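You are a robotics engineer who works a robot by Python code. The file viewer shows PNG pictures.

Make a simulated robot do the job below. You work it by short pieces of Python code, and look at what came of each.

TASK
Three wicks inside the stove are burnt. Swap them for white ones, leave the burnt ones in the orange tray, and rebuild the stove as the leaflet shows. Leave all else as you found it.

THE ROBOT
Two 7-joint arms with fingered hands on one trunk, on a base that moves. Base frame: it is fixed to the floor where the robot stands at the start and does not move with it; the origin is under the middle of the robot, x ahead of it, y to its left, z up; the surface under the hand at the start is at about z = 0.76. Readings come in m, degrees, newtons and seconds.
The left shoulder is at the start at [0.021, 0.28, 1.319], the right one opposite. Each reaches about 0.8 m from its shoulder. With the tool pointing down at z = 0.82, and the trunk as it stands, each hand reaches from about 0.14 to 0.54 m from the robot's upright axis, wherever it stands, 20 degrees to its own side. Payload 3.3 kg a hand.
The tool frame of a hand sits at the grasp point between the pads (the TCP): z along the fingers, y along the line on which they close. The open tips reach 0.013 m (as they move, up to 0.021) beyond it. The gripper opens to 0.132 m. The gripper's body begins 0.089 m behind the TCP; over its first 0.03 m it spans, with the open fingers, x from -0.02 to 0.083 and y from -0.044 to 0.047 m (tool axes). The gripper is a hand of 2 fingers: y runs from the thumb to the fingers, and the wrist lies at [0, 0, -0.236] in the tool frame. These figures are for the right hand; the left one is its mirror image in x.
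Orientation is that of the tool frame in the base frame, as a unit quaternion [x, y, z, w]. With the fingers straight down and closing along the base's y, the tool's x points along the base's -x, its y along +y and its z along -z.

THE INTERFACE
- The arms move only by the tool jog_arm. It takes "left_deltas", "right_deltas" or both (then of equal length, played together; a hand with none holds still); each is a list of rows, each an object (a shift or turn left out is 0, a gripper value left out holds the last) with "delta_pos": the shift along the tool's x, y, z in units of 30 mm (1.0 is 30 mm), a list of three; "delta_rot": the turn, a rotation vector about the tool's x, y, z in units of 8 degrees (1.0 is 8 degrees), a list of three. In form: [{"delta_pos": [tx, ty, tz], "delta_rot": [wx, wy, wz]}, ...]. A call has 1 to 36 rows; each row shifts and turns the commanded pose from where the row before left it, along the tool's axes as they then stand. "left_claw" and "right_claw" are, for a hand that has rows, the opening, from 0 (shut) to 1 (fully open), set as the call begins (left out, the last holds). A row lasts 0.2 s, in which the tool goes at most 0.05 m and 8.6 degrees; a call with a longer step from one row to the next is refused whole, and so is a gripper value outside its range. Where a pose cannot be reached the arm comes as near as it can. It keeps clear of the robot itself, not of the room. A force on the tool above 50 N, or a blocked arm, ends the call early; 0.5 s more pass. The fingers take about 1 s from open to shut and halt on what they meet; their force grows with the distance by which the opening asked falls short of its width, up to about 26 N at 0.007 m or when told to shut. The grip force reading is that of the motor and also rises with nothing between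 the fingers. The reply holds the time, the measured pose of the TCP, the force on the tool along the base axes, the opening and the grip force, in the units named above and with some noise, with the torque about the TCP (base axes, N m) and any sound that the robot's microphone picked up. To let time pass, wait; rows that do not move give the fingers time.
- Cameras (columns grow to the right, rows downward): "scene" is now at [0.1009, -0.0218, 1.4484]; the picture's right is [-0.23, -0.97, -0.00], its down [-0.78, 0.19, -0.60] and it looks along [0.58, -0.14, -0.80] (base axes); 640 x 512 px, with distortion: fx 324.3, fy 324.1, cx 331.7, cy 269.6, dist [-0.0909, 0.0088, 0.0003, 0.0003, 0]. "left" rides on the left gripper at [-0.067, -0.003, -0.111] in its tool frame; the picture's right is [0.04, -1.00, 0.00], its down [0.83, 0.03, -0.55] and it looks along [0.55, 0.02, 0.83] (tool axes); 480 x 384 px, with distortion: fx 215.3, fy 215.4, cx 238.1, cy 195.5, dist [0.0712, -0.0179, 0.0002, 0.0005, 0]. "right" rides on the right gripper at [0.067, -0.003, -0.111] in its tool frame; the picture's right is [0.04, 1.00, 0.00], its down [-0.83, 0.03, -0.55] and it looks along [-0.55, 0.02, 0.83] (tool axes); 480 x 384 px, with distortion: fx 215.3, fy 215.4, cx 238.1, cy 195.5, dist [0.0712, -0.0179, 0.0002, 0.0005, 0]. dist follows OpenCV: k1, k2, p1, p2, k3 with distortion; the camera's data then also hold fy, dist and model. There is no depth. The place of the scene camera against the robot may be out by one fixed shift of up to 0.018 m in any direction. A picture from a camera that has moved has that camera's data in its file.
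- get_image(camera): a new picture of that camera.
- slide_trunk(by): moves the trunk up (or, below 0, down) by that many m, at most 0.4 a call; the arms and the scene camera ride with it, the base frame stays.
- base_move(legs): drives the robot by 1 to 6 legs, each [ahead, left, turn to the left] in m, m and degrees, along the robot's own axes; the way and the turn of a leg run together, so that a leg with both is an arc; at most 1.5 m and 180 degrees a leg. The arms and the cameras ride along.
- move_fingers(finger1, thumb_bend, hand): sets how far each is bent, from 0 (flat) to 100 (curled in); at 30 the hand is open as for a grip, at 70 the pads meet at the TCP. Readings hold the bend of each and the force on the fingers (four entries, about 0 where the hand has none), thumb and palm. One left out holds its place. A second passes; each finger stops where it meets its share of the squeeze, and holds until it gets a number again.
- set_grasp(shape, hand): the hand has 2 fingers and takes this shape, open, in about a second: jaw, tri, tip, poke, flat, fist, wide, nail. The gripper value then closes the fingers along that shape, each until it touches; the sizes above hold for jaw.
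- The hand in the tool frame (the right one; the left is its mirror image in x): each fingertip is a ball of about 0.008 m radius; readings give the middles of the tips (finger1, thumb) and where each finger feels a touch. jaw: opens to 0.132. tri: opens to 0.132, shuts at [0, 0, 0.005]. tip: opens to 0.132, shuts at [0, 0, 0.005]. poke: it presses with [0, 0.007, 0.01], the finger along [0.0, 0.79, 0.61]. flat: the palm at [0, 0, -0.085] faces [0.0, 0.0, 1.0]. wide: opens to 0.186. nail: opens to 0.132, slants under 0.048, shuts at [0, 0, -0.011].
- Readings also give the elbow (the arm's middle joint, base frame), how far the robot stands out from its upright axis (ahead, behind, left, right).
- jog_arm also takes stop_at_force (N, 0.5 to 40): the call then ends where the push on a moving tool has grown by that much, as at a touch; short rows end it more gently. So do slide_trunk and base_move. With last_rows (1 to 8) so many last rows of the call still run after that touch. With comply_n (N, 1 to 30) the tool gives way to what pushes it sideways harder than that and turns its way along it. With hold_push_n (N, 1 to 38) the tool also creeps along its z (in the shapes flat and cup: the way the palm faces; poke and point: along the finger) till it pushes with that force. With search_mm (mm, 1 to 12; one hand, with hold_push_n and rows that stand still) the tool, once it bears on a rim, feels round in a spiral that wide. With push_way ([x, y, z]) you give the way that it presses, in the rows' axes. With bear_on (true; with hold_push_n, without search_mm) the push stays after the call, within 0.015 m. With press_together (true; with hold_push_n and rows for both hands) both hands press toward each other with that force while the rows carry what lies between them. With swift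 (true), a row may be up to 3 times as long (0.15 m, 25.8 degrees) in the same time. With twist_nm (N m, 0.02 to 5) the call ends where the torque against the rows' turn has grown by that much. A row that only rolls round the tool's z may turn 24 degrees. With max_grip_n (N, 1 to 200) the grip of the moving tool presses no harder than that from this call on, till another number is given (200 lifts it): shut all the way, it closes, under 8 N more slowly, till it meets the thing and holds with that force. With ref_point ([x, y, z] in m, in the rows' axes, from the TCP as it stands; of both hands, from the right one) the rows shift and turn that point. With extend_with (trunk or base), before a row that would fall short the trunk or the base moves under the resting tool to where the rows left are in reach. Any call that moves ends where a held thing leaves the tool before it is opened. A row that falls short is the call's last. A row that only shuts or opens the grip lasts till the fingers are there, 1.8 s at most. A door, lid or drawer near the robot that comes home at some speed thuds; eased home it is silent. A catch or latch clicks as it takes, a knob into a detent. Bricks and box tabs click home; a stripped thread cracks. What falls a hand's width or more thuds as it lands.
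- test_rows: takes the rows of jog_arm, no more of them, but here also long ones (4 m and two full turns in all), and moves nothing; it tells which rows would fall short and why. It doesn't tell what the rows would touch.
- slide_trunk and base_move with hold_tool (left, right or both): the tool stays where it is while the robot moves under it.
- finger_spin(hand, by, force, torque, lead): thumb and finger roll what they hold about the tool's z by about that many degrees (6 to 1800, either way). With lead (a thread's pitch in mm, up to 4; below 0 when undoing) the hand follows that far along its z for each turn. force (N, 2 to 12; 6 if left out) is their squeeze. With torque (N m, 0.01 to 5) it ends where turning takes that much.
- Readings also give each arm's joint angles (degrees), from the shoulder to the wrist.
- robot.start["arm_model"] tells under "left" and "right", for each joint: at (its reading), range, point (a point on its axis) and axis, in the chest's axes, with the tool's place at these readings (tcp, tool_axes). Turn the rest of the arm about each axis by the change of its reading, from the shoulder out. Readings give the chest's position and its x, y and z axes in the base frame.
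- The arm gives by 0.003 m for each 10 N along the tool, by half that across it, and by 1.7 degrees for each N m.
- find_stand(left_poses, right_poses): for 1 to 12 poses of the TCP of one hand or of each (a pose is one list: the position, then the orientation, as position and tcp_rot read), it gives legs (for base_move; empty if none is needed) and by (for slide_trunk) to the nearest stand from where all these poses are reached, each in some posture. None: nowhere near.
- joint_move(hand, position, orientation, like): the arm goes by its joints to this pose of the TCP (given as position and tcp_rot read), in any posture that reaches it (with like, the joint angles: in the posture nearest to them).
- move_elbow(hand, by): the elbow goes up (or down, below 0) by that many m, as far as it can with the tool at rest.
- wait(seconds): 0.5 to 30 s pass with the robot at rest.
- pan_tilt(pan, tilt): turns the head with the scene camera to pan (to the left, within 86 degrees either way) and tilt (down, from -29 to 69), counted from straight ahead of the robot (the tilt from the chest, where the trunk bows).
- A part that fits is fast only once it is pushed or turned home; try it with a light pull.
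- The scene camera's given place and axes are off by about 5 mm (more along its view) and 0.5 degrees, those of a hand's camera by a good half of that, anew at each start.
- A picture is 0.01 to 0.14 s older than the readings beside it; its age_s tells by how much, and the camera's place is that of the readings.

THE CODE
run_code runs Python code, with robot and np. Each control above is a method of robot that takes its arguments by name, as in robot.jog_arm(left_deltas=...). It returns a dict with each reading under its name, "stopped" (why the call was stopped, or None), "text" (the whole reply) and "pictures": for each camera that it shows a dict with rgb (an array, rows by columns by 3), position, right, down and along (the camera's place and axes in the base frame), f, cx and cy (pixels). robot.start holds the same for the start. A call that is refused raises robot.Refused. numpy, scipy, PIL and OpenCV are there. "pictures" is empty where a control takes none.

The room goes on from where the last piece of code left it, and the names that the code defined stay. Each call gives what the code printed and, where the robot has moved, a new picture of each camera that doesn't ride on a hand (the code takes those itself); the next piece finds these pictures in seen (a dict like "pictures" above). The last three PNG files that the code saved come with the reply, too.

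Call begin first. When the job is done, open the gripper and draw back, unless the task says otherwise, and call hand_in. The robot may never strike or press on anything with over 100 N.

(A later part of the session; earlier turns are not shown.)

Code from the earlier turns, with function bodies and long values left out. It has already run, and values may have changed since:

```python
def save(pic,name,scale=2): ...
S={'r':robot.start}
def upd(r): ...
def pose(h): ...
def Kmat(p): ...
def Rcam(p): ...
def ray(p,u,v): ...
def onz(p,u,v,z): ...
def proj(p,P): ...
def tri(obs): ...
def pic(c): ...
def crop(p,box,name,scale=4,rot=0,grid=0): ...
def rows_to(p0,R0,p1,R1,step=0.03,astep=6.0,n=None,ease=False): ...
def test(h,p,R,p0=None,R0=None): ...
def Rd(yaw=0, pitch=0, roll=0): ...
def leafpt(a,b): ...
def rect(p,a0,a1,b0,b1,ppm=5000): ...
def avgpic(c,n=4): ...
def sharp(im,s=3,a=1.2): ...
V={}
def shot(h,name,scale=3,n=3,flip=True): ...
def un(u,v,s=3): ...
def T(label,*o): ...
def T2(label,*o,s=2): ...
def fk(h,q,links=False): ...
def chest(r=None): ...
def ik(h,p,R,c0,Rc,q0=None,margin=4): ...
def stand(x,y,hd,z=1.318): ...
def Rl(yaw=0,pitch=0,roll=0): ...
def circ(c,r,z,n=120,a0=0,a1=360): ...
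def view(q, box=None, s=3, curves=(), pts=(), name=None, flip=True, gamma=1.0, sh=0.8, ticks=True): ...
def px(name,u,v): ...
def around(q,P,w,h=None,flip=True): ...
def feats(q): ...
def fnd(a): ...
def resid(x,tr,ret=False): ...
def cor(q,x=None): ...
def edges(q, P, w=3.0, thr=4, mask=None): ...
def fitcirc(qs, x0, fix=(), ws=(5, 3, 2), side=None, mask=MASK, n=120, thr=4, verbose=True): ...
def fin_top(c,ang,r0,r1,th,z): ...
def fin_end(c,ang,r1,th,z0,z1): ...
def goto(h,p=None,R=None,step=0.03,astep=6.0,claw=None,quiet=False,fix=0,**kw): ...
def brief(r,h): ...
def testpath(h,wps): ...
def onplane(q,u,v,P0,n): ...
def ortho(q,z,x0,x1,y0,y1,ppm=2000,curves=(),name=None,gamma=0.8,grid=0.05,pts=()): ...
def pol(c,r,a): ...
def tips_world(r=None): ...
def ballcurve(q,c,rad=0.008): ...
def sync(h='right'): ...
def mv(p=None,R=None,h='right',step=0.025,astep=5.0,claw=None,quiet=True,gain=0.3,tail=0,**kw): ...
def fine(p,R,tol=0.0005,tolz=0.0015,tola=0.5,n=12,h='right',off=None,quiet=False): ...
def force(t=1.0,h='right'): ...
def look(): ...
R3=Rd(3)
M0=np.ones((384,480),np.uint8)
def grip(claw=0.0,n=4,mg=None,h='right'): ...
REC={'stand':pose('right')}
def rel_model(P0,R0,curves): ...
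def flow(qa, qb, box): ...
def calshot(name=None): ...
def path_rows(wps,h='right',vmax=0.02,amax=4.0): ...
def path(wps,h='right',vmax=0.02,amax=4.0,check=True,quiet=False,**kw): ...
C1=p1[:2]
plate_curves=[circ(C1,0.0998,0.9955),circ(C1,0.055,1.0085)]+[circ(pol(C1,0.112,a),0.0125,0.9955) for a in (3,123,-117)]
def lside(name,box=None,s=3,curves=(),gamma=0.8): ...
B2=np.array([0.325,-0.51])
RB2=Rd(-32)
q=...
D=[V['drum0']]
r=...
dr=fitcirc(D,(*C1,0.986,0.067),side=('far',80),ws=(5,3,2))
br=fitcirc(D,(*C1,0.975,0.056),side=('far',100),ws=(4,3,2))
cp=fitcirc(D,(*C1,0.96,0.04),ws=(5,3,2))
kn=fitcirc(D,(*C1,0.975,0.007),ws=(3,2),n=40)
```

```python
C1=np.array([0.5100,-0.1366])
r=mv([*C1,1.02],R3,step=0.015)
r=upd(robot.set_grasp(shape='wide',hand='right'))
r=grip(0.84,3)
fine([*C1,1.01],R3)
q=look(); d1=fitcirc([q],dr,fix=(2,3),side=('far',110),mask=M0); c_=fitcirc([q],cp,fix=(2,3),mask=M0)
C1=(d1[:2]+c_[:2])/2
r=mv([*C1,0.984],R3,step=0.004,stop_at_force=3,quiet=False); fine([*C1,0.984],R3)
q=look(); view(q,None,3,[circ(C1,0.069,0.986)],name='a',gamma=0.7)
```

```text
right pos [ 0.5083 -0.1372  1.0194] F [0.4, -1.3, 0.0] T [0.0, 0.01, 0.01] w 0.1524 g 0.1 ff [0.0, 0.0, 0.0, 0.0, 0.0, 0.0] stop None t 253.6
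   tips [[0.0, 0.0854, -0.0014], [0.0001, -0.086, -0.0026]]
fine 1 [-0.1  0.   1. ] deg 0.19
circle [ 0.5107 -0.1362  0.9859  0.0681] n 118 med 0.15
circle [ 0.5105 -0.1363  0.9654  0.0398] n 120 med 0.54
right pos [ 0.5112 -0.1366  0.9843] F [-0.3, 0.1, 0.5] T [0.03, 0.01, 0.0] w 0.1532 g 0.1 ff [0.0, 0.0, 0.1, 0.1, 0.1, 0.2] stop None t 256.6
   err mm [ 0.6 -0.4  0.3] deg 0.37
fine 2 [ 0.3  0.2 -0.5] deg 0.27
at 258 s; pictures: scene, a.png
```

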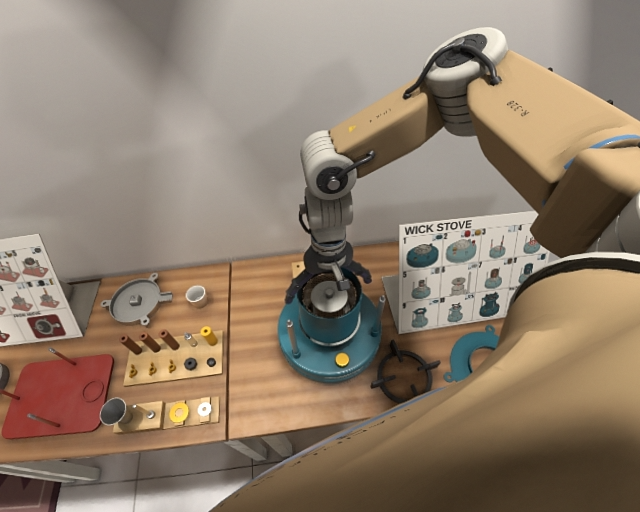

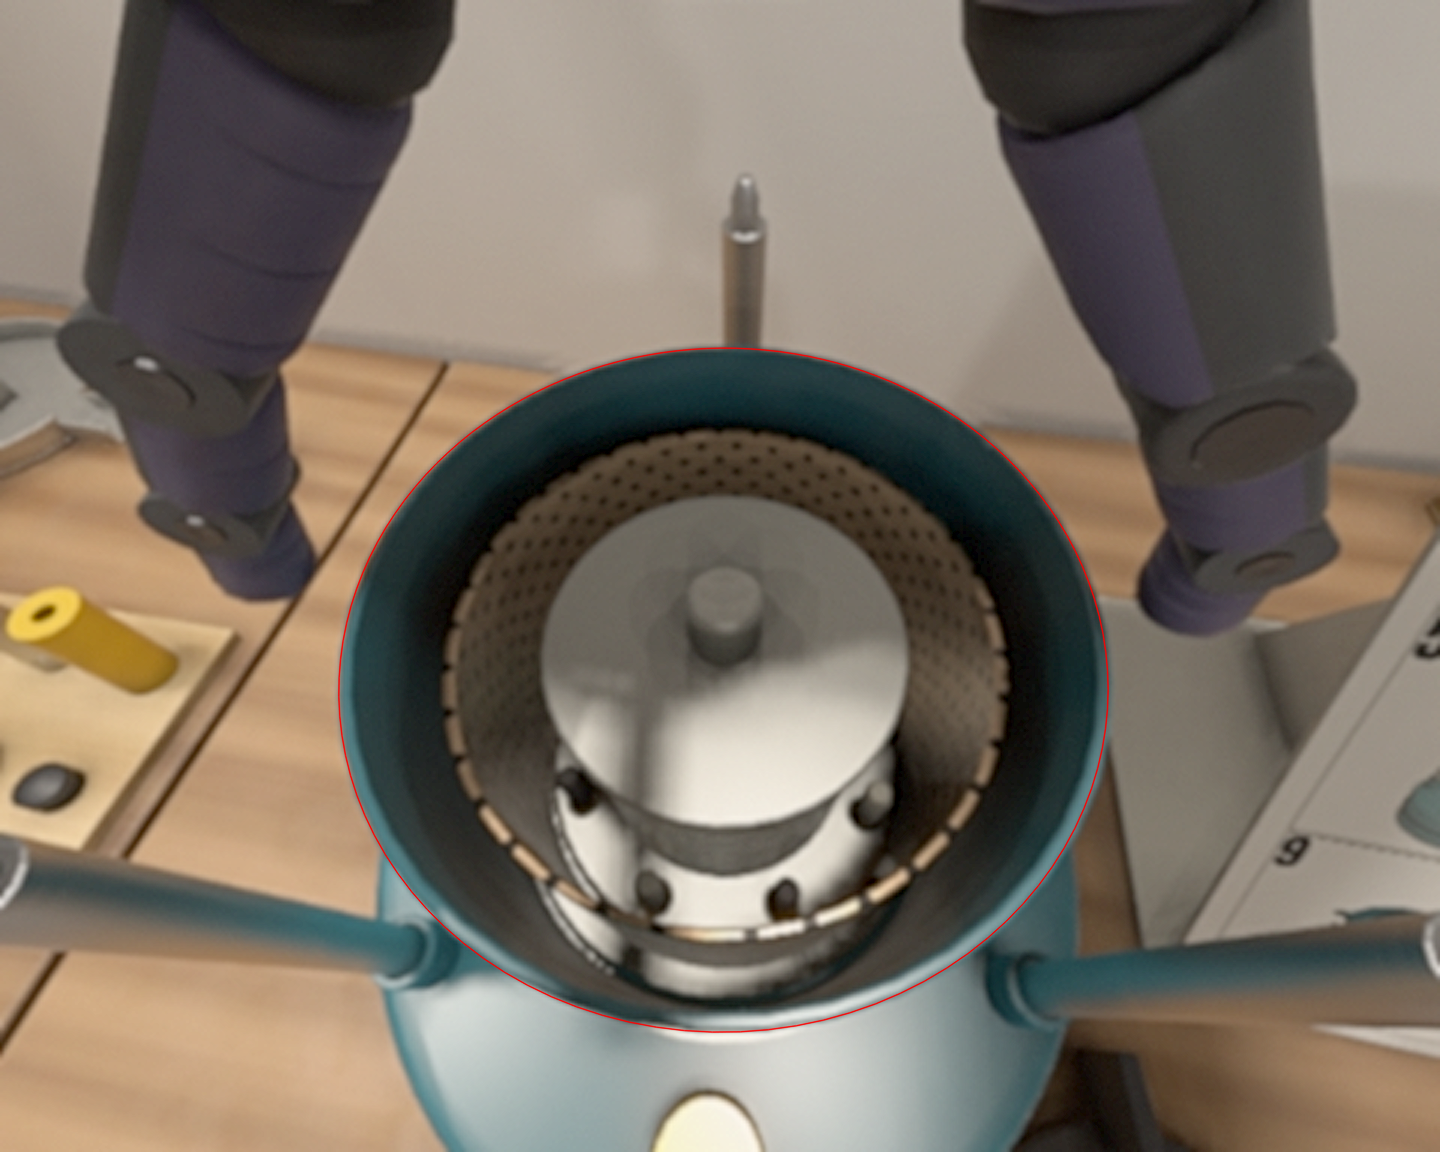

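```python
fine([*C1,0.981],R3,tolz=0.001)
r=grip(0.0,6,mg=20)
REC['drum']=pose('right'); V['drum_grip']=look(); print(force())
Pg=REC['drum'][0]
r=mv(Pg+[0,0,0.006],R3,step=0.0015,quiet=False); print(force(1.5),S['r']['right_fingertips'])
q=look(); drum_curves=[circ(C1,0.069,0.986)]
view(q,None,3,rel_model(*REC['drum'],drum_curves),name='a',gamma=0.7)
```

```text
fine 11 [-0.9 -0.4  1.2] deg 0.25
right pos [ 0.5095 -0.1371  0.9825] F [0.2, 0.9, 1.9] T [-0.07, -0.02, 0.06] w 0.129 g 20.2 ff [21.1, 0.0, 0.0, 0.0, 21.0, 0.0] stop None t 265.6
   tips [[0.0003, 0.073, 0.0046], [0.0003, -0.077, 0.0033]]
(array([ 0.6, -0.6,  1.8]), array([-0.11,  0.  ,  0.06]))
right pos [ 0.5089 -0.1382  0.9889] F [-0.7, -0.7, -2.4] T [-0.04, -0.01, -0.02] w 0.129 g 20.5 ff [21.1, 0.0, 0.1, 0.0, 20.9, 0.0] stop None t 268.6
   err mm [-0.6 -1.1  0.4] deg 0.26
(array([-0.4, -0.4, -2. ]), array([ 0.03, -0.04, -0.01])) [[0.0003, 0.073, 0.0046], [0.0007, -0.0764, 0.0032]]
at 271 s; pictures: scene, a.png
```

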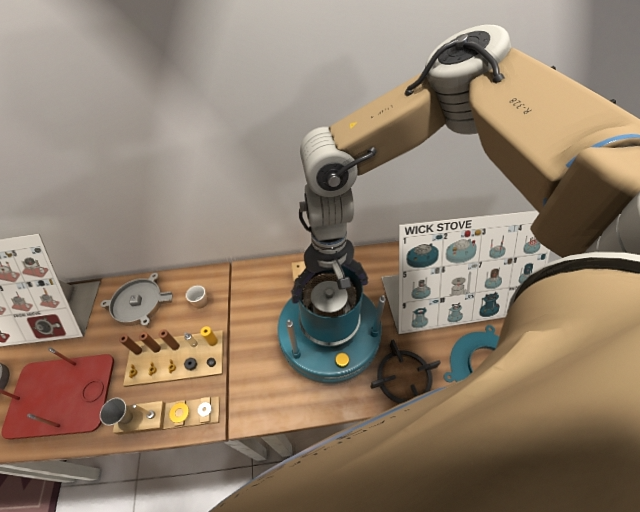

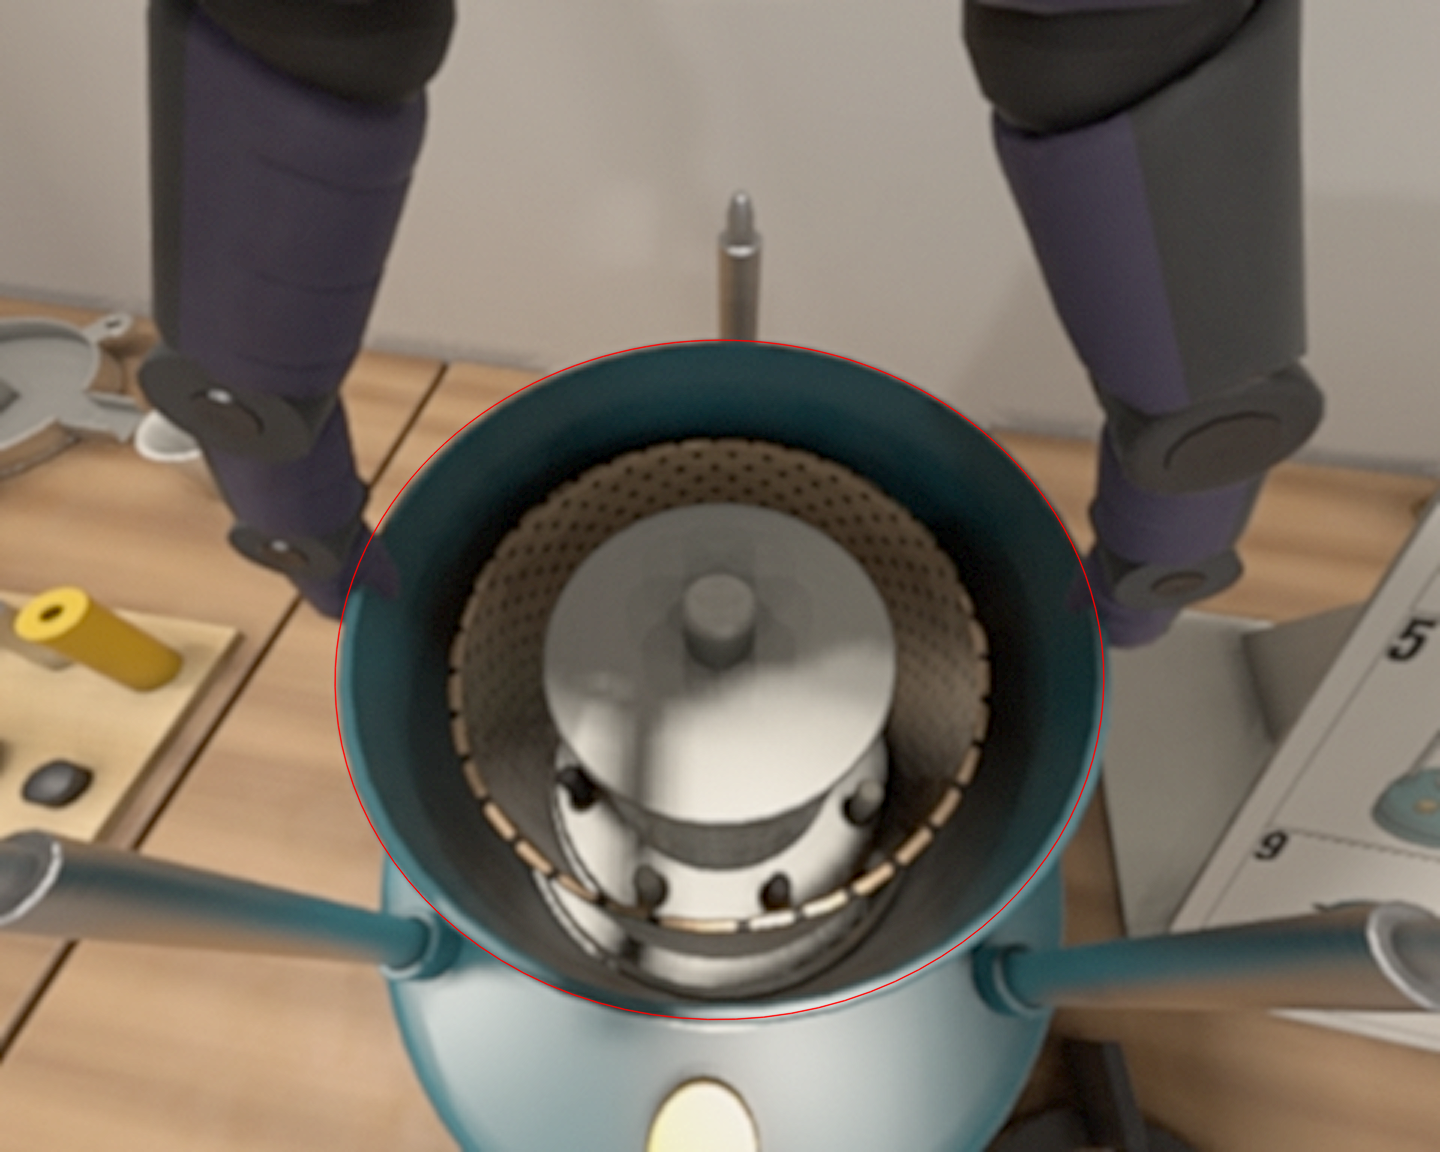

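```python
sync('left')
r=path([([0.30,0.27,1.04],Rl(-62,48))],h='left',vmax=0.03,amax=6)
r=mv([*C1,1.05],R3,step=0.005,stop_at_force=4,quiet=False)
if not r['bad']: r=mv([*C1,1.14],R3,step=0.005,stop_at_force=4,quiet=False)
print(force())
q=look(); view(q,None,3,rel_model(*REC['drum'],drum_curves),name='a',gamma=0.7)
lside('b',(120,60,360,330),4)
```

```text
left pos [0.2995 0.2708 1.0415] F [0.2, 0.8, 0.0] T [-0.02, 0.01, -0.02] w 0.1319 g 0.1 ff [0.0, 0.0, 0.0, 0.1, 0.0, 0.1] stop None t 273.0
   err mm [-0.5  0.8  1.5] deg 0.25
right pos [ 0.5106 -0.1357  1.0497] F [0.3, -1.0, -1.2] T [-0.02, -0.01, -0.02] w 0.129 g 20.3 ff [21.0, 0.0, 0.0, 0.0, 20.7, 0.0] stop None t 276.0
   err mm [-0.   0.5 -0.3] deg 0.29
right pos [ 0.509  -0.1364  1.1398] F [-0.3, -0.3, -1.6] T [-0.01, -0.02, 0.04] w 0.129 g 20.5 ff [20.8, 0.1, 0.0, 0.0, 20.5, 0.0] stop None t 280.2
   err mm [-1.6 -0.2 -0.2] deg 0.37
(array([ 1.1, -1. , -2.4]), array([-0.02,  0.02,  0.  ]))
at 282 s; pictures: scene, a.png, b.png
```

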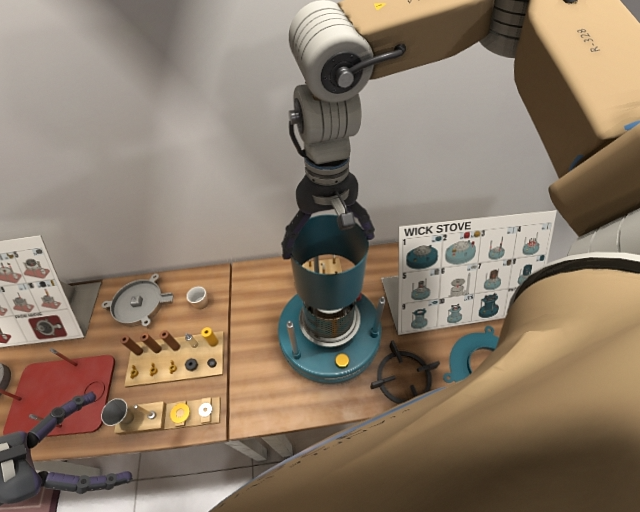

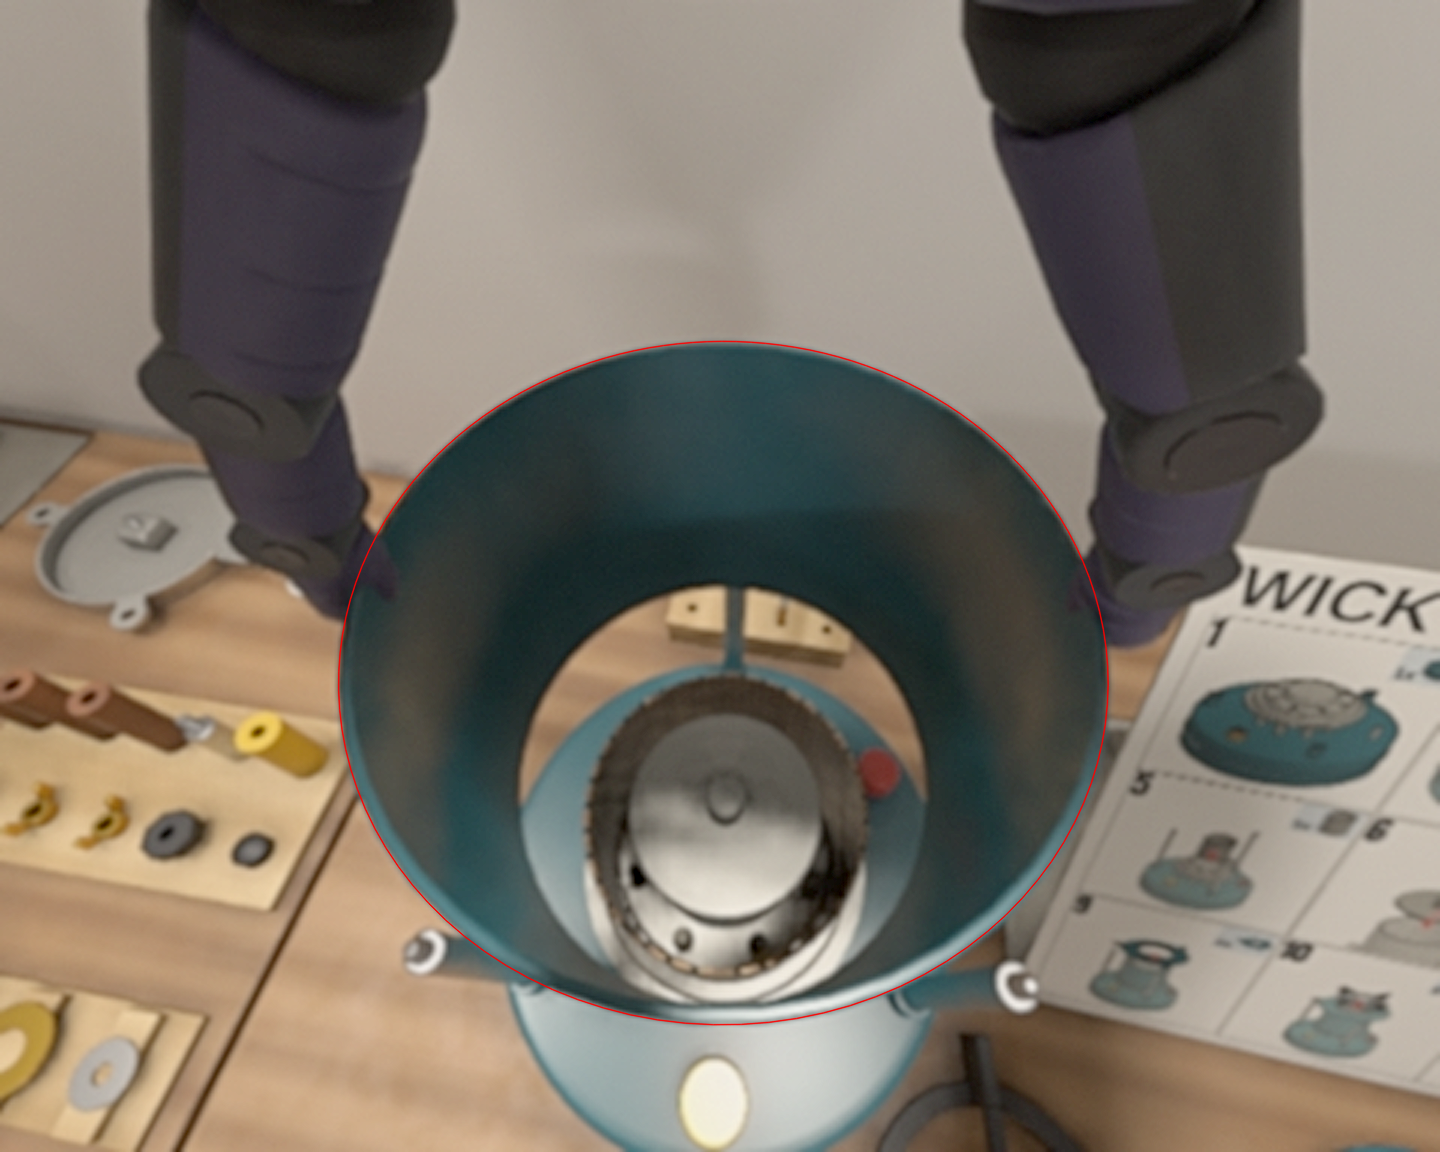

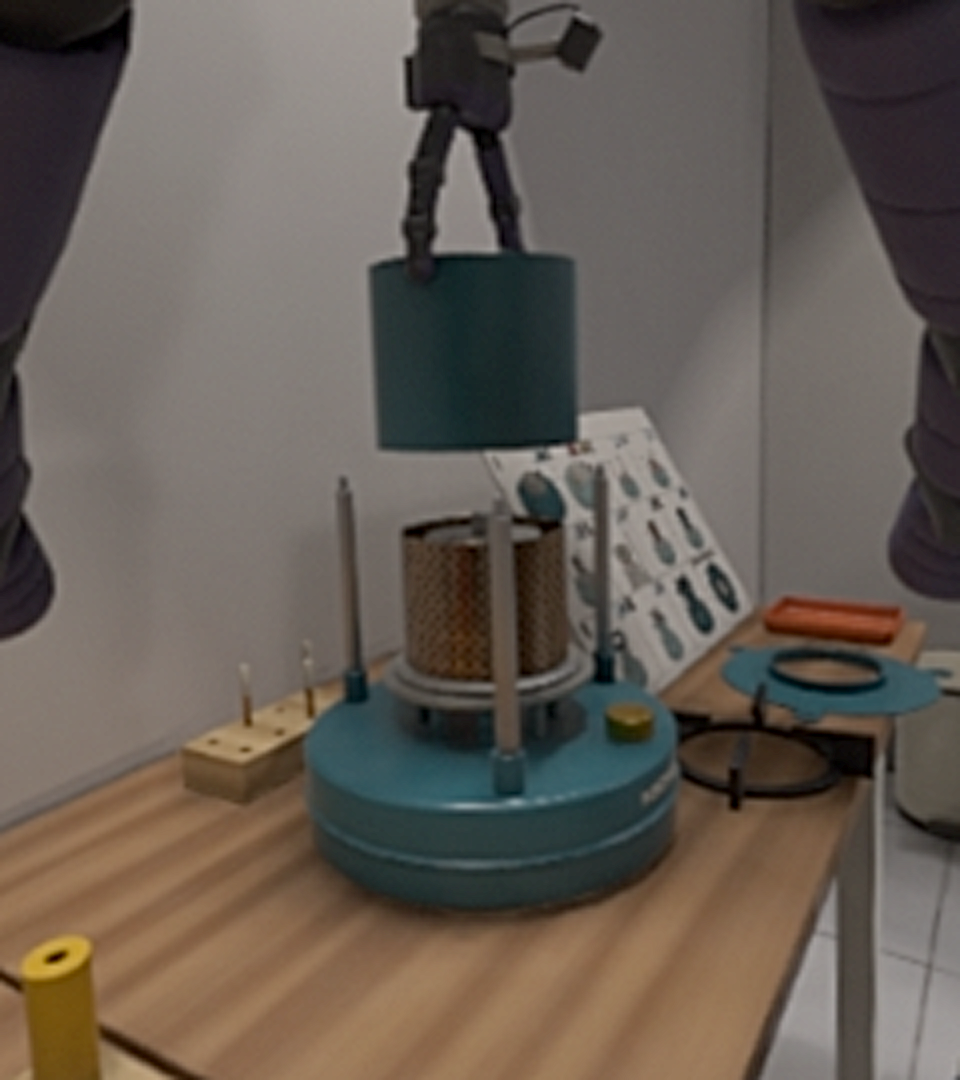

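```python
A1=np.array([0.384,0.058])
r=path([([*C1,1.15],R3),([*A1,1.15],R3),([*A1,0.915],R3)],vmax=0.02)
if not r['bad']:
    print(force())
    lside('b',(60,60,420,384),3)
    r=mv([*A1,0.87],R3,step=0.002,stop_at_force=3.5,quiet=False); print(force())
    REC['drumA']=pose('right')
    q=look(); view(q,None,3,rel_model(*REC['drum'],drum_curves),name='a',gamma=0.7)
```

```text
right pos [0.3853 0.0596 0.9146] F [-0.2, -0.4, -2.3] T [0.0, 0.0, -0.01] w 0.1289 g 20.5 ff [20.5, 0.0, 0.0, 0.0, 20.1, 0.0] stop None t 288.0
   err mm [ 1.3  1.6 -0.4] deg 0.34
(array([-0.2, -0.5, -1.3]), array([ 0.01, -0.04, -0.04]))
right pos [0.3862 0.0597 0.8754] F [0.1, 0.5, -0.8] T [-0.03, -0.01, -0.02] w 0.1289 g 19.4 ff [20.7, 0.0, 0.1, 0.0, 20.2, 0.0] stop stopped in row 22 (right hand): the force on the tool changed by as much as was asked; the commanded pose now lies on the row's line, as far along as the tool got t 293.9
   >> stopped in row 22 (right hand): the force on the tool changed by as much as was asked; the commanded pose now lies on the row's line, as far along as the tool got
   err mm [2.2 1.7 5.4] deg 0.47
(array([ 0.7,  0.5, -2.5]), array([-0.06,  0.03,  0.02]))
at 295 s; pictures: scene, b.png, a.png
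```

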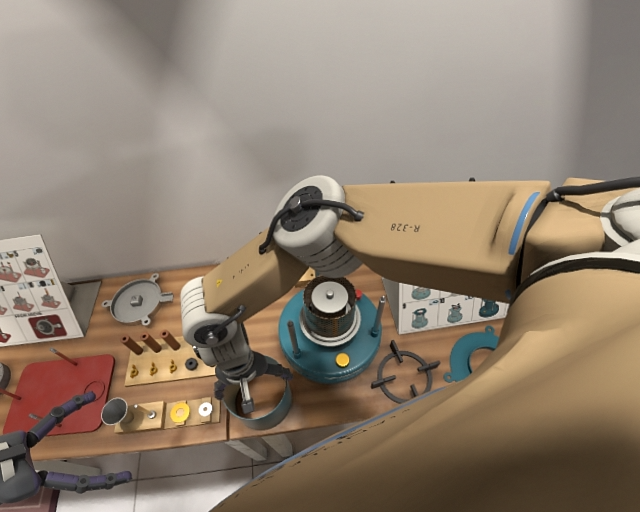

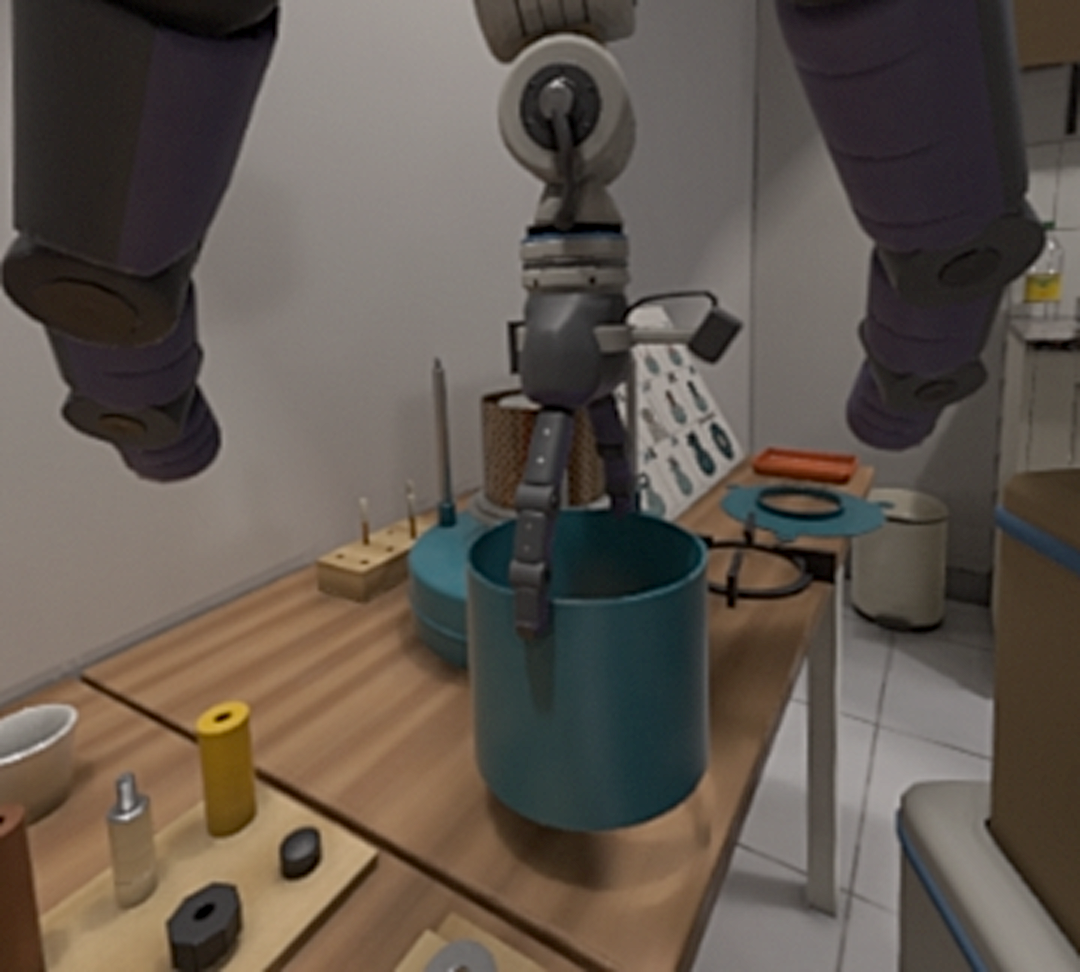

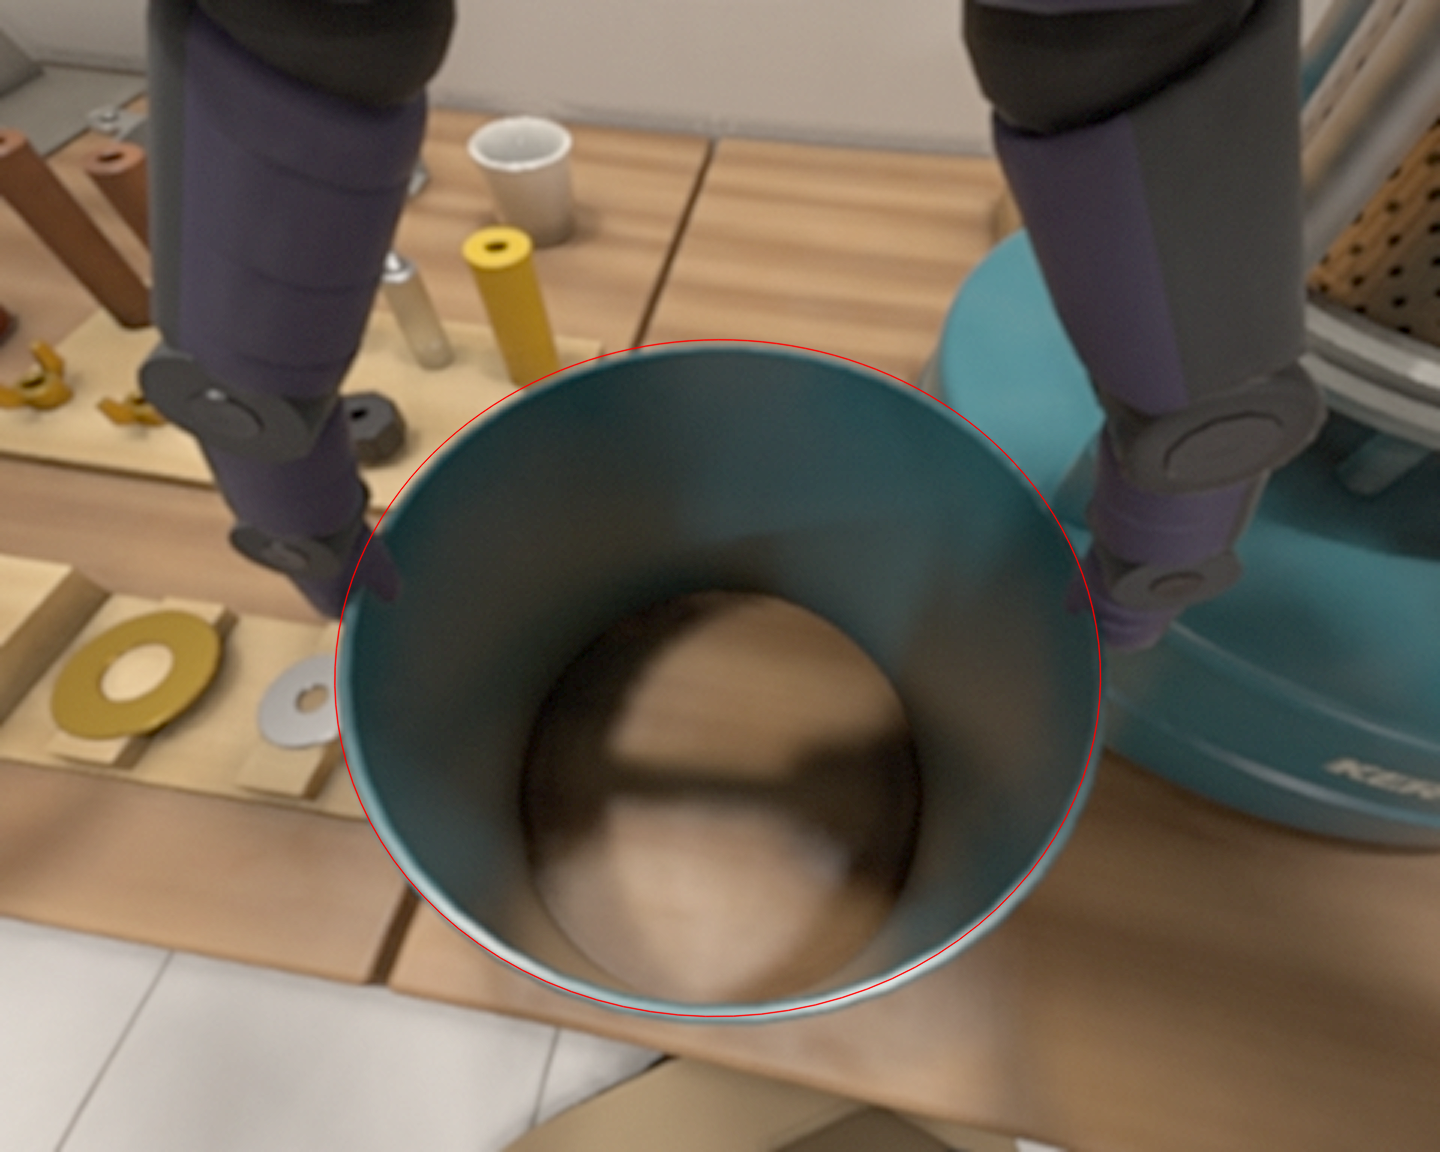

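```python
P,R=pose('right'); print(P)
r=mv([P[0],P[1],0.874],R3); print(force(),pose('right')[0])
r=grip(0.84,4)
r=mv([P[0],P[1],0.95],R3,step=0.01,quiet=False)
q=look(); V['drumA']=q; dA=fitcirc([q],(P[0],P[1],0.88,0.0681),fix=(3,),side=('far',130),mask=M0)
r=path([([*A1,1.07],R3),([*C1,1.07],R3)],vmax=0.035)
r=upd(robot.set_grasp(shape='jaw',hand='right'))
r=mv([*C1,1.0],R3,step=0.02,claw=1.0)
q=look(); V['brown0']=q; b1=fitcirc([q],br,fix=(2,3),side=('far',120)); b2=fitcirc([q],br,fix=(2,),side=('far',180));c_=fitcirc([q],cp,fix=(2,3))
view(q,None,3,[circ(b1,0.0586,0.9697)],name='a',gamma=0.7)
A2=np.array([0.537,0.068])
testpath('right',[([*C1,1.12],R3),([*A2,1.12],R3),([*A2,0.85],R3)])
```

```text
[0.3861 0.0597 0.8754]
(array([0. , 0.6, 0.8]), array([-0.08, -0.03,  0.07])) [0.3839 0.0592 0.8748]
right pos [0.3847 0.06   0.8728] F [0.4, 1.0, 0.3] T [-0.02, -0.03, -0.03] w 0.1569 g 0.1 ff [0.0, 0.0, 0.0, 0.0, 0.0, 0.0] stop None t 298.6
   tips [[0.0008, 0.0862, -0.0019], [0.0001, -0.0848, -0.0027]]
right pos [0.3858 0.0589 0.9495] F [0.4, 0.5, 0.0] T [-0.02, -0.02, 0.0] w 0.1569 g 0.1 ff [0.0, 0.1, 0.0, 0.1, 0.0, 0.1] stop None t 300.6
   err mm [-0.3 -0.8 -0.5] deg 0.16
circle [0.3873 0.0594 0.8745 0.0681] n 120 med 0.14
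right pos [ 0.5101 -0.1363  1.0683] F [-1.3, 0.4, -0.2] T [0.01, -0.01, -0.01] w 0.1569 g 0.0 ff [0.0, 0.1, 0.0, 0.0, 0.1, 0.0] stop None t 304.9
   err mm [-0.5 -0.1 -1.7] deg 0.29
circle [ 0.5076 -0.1366  0.9697  0.0586] n 91 med 0.38
circle [ 0.5092 -0.1354  0.9697  0.057 ] n 105 med 0.2
circle [ 0.5098 -0.1354  0.9654  0.0398] n 120 med 0.39
right hand would fall short: row 8, 9 (row 8: the arm would meet the robot's body; short by 0.017 m and 0.0 degrees; the last pose is in reach with the trunk moved by -0.15 m; with extend_with the robot looks for a place from which the rows are in reach)
right fingertips at the last pose, as now bent (base frame): [[0.534, 0.143, 0.845], [0.541, -0.005, 0.844]]
at 308 s; pictures: scene, a.png
```

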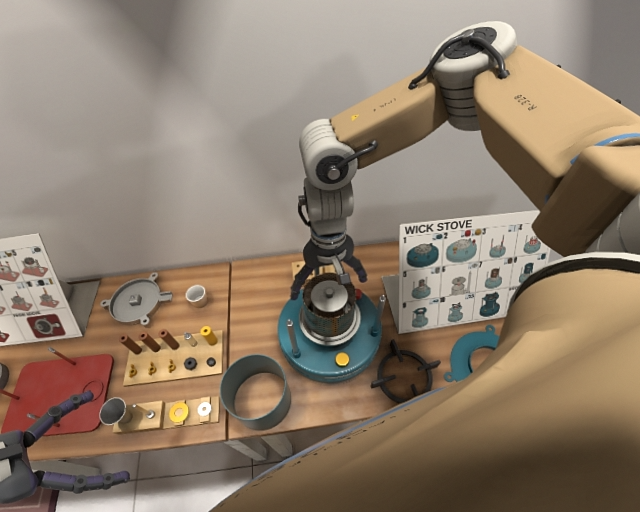

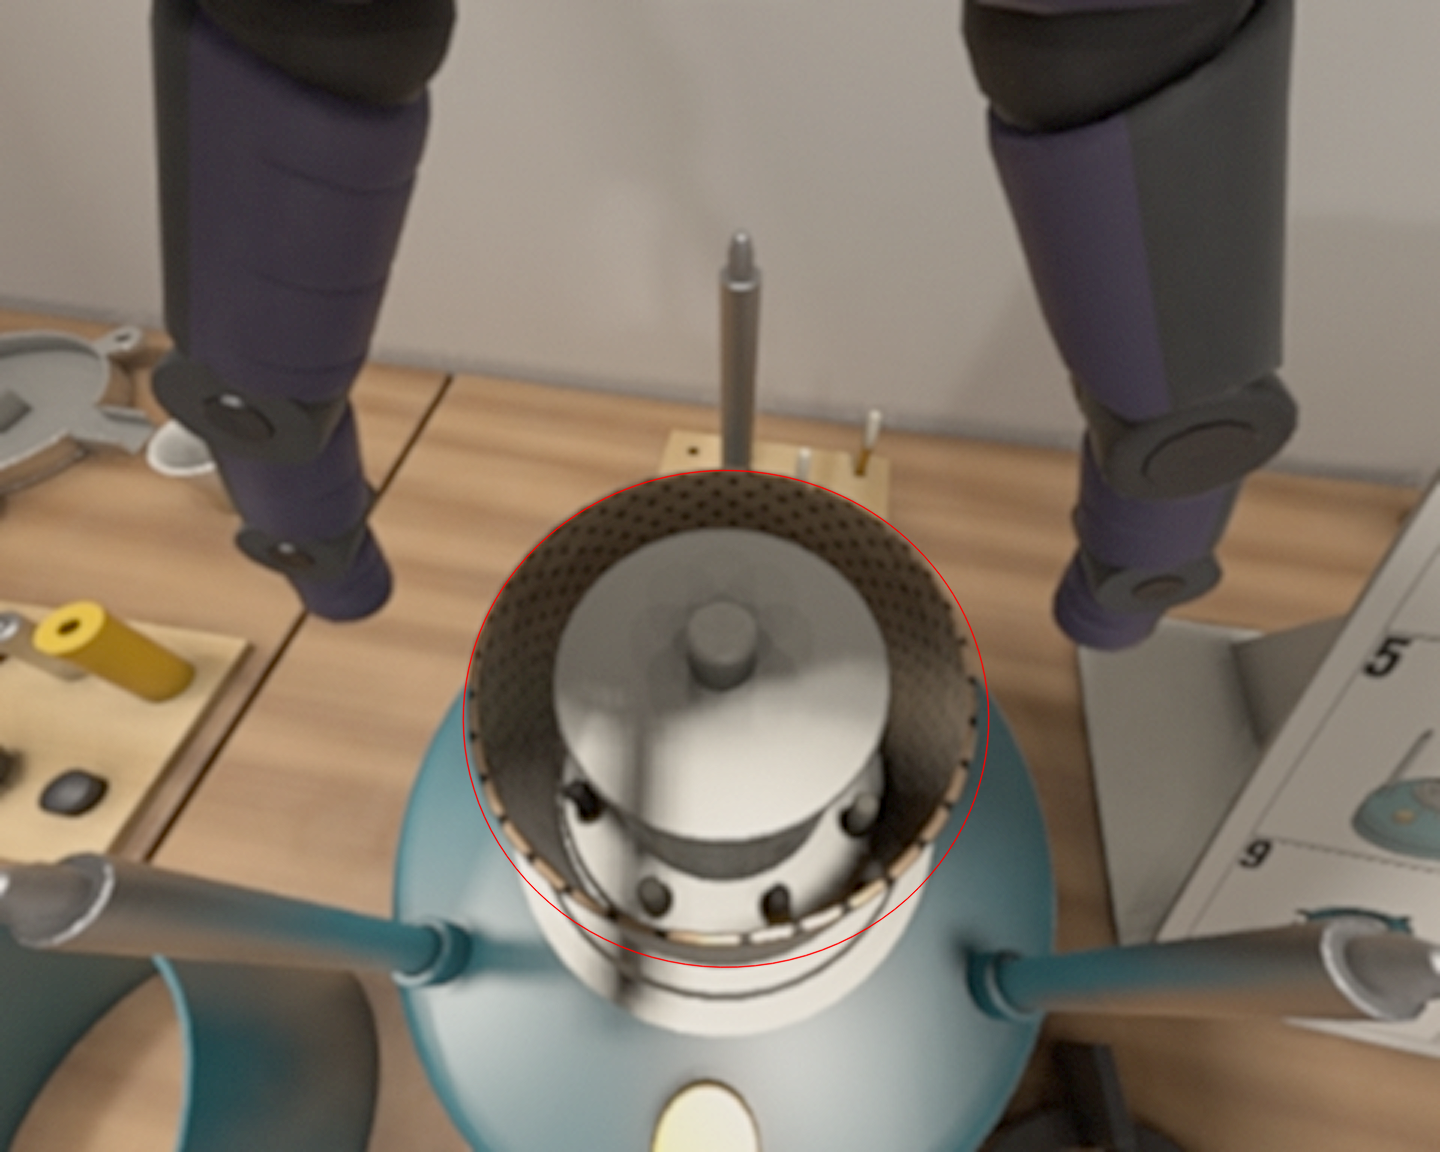

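```python
r=mv([*C1,1.03],R3)
r=upd(robot.slide_trunk(by=-0.13,hold_tool='both')); print(r['chest position'],r['right_position'],r['left_position'],r['stopped']); sync(); sync('left')
testpath('right',[([*C1,1.125],R3),([*A2,1.125],R3),([*A2,0.85],R3)])
r=mv([*C1,1.0],R3); q=look()
b2=fitcirc([q,V['brown0']]+D[1:],(0.51,-0.136,0.972,0.056),side=('far',150),ws=(2,1.5));b1=fitcirc([q],b2,fix=(2,3),side=('far',150),ws=(3,2));c_=fitcirc([q],cp,fix=(2,3))
view(q,(100,100,380,360),4,[circ(b1,b1[3],b1[2])],name='a',gamma=0.7)
```

```text
[0.0614, -0.025, 1.2838] [0.5107, -0.1355, 1.0303] [0.2988, 0.2719, 1.0415] None
every row is in reach
right fingertips at the last pose, as now bent (base frame): [[0.533, 0.14, 0.843], [0.541, -0.007, 0.843]]
circle [ 0.5111 -0.1357  0.9702  0.057 ] n 547 med 0.5
circle [ 0.5099 -0.1364  0.9702  0.057 ] n 109 med 0.19
circle [ 0.5108 -0.1364  0.9654  0.0398] n 120 med 0.27
at 312 s; pictures: scene, a.png
```

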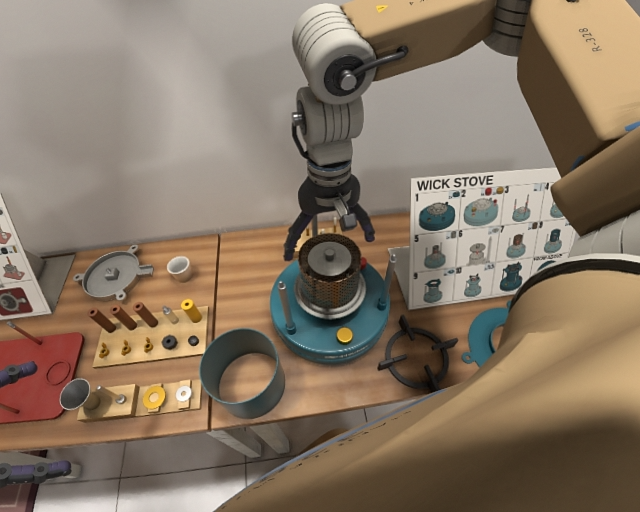

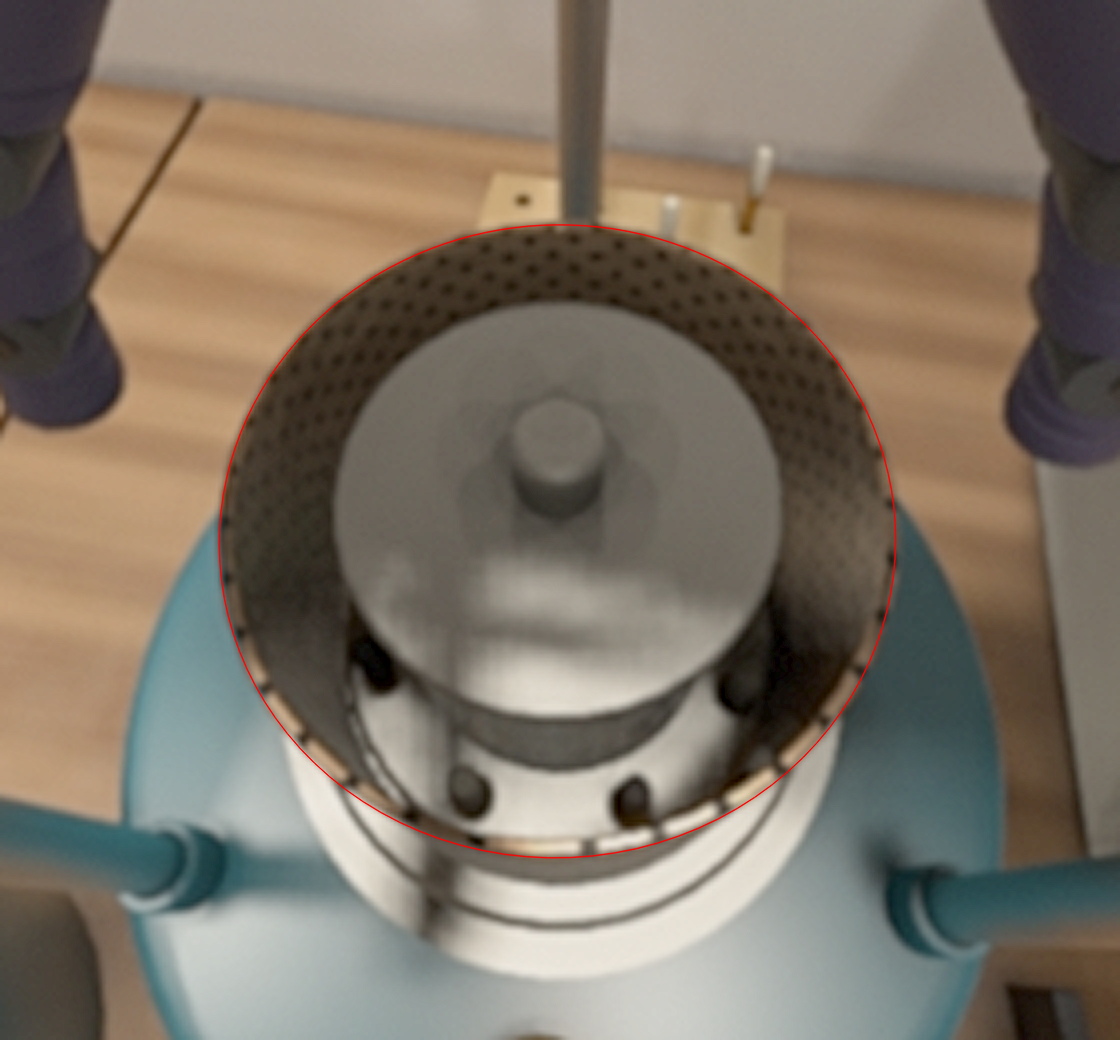

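```python
C1=np.array([0.5105,-0.1364])
r=mv([*C1,0.966],R3,step=0.004,stop_at_force=3,quiet=False); fine([*C1,0.966],R3)
r=grip(0.0,6,mg=13)
REC['brown']=pose('right'); V['brown_grip']=look(); print(force())
Pg=REC['brown'][0]
r=mv(Pg+[0,0,0.008],R3,step=0.002,quiet=False); print(force(1.5),S['r']['right_fingertips'])
q=look(); brown_curves=[circ(C1,0.0565,0.971)]
view(q,None,3,rel_model(*REC['brown'],brown_curves),name='a',gamma=0.7)
```

```text
right pos [ 0.51   -0.1359  0.9657] F [-0.4, 0.5, 0.4] T [-0.01, 0.0, 0.01] w 0.1315 g 0.1 ff [0.0, 0.0, 0.0, 0.1, 0.0, 0.0] stop None t 314.4
   err mm [-0.5  0.5 -0.3] deg 0.16
fine 3 [ 0.  -0.2 -0.5] deg 0.12
right pos [ 0.5106 -0.1364  0.9658] F [0.3, 0.7, 1.0] T [-0.06, -0.05, 0.01] w 0.1135 g 13.1 ff [11.9, 0.0, 0.0, 0.0, 11.4, 0.1] stop None t 317.6
   tips [[-0.0002, 0.0633, 0.0063], [0.0, -0.0637, 0.0062]]
(array([0.9, 0.1, 1.5]), array([-0.03,  0.  ,  0.04]))
right pos [ 0.5111 -0.1383  0.9736] F [0.2, 0.1, -0.9] T [0.0, -0.01, -0.02] w 0.1135 g 13.1 ff [11.8, 0.1, 0.0, 0.1, 11.7, 0.1] stop None t 320.6
   err mm [ 0.5 -1.9 -0.2] deg 0.26
(array([-0.6,  0.5, -1.8]), array([-0.01,  0.01, -0.01])) [[-0.0002, 0.0633, 0.0063], [0.0, -0.0637, 0.0062]]
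at 323 s; pictures: scene, a.png
```

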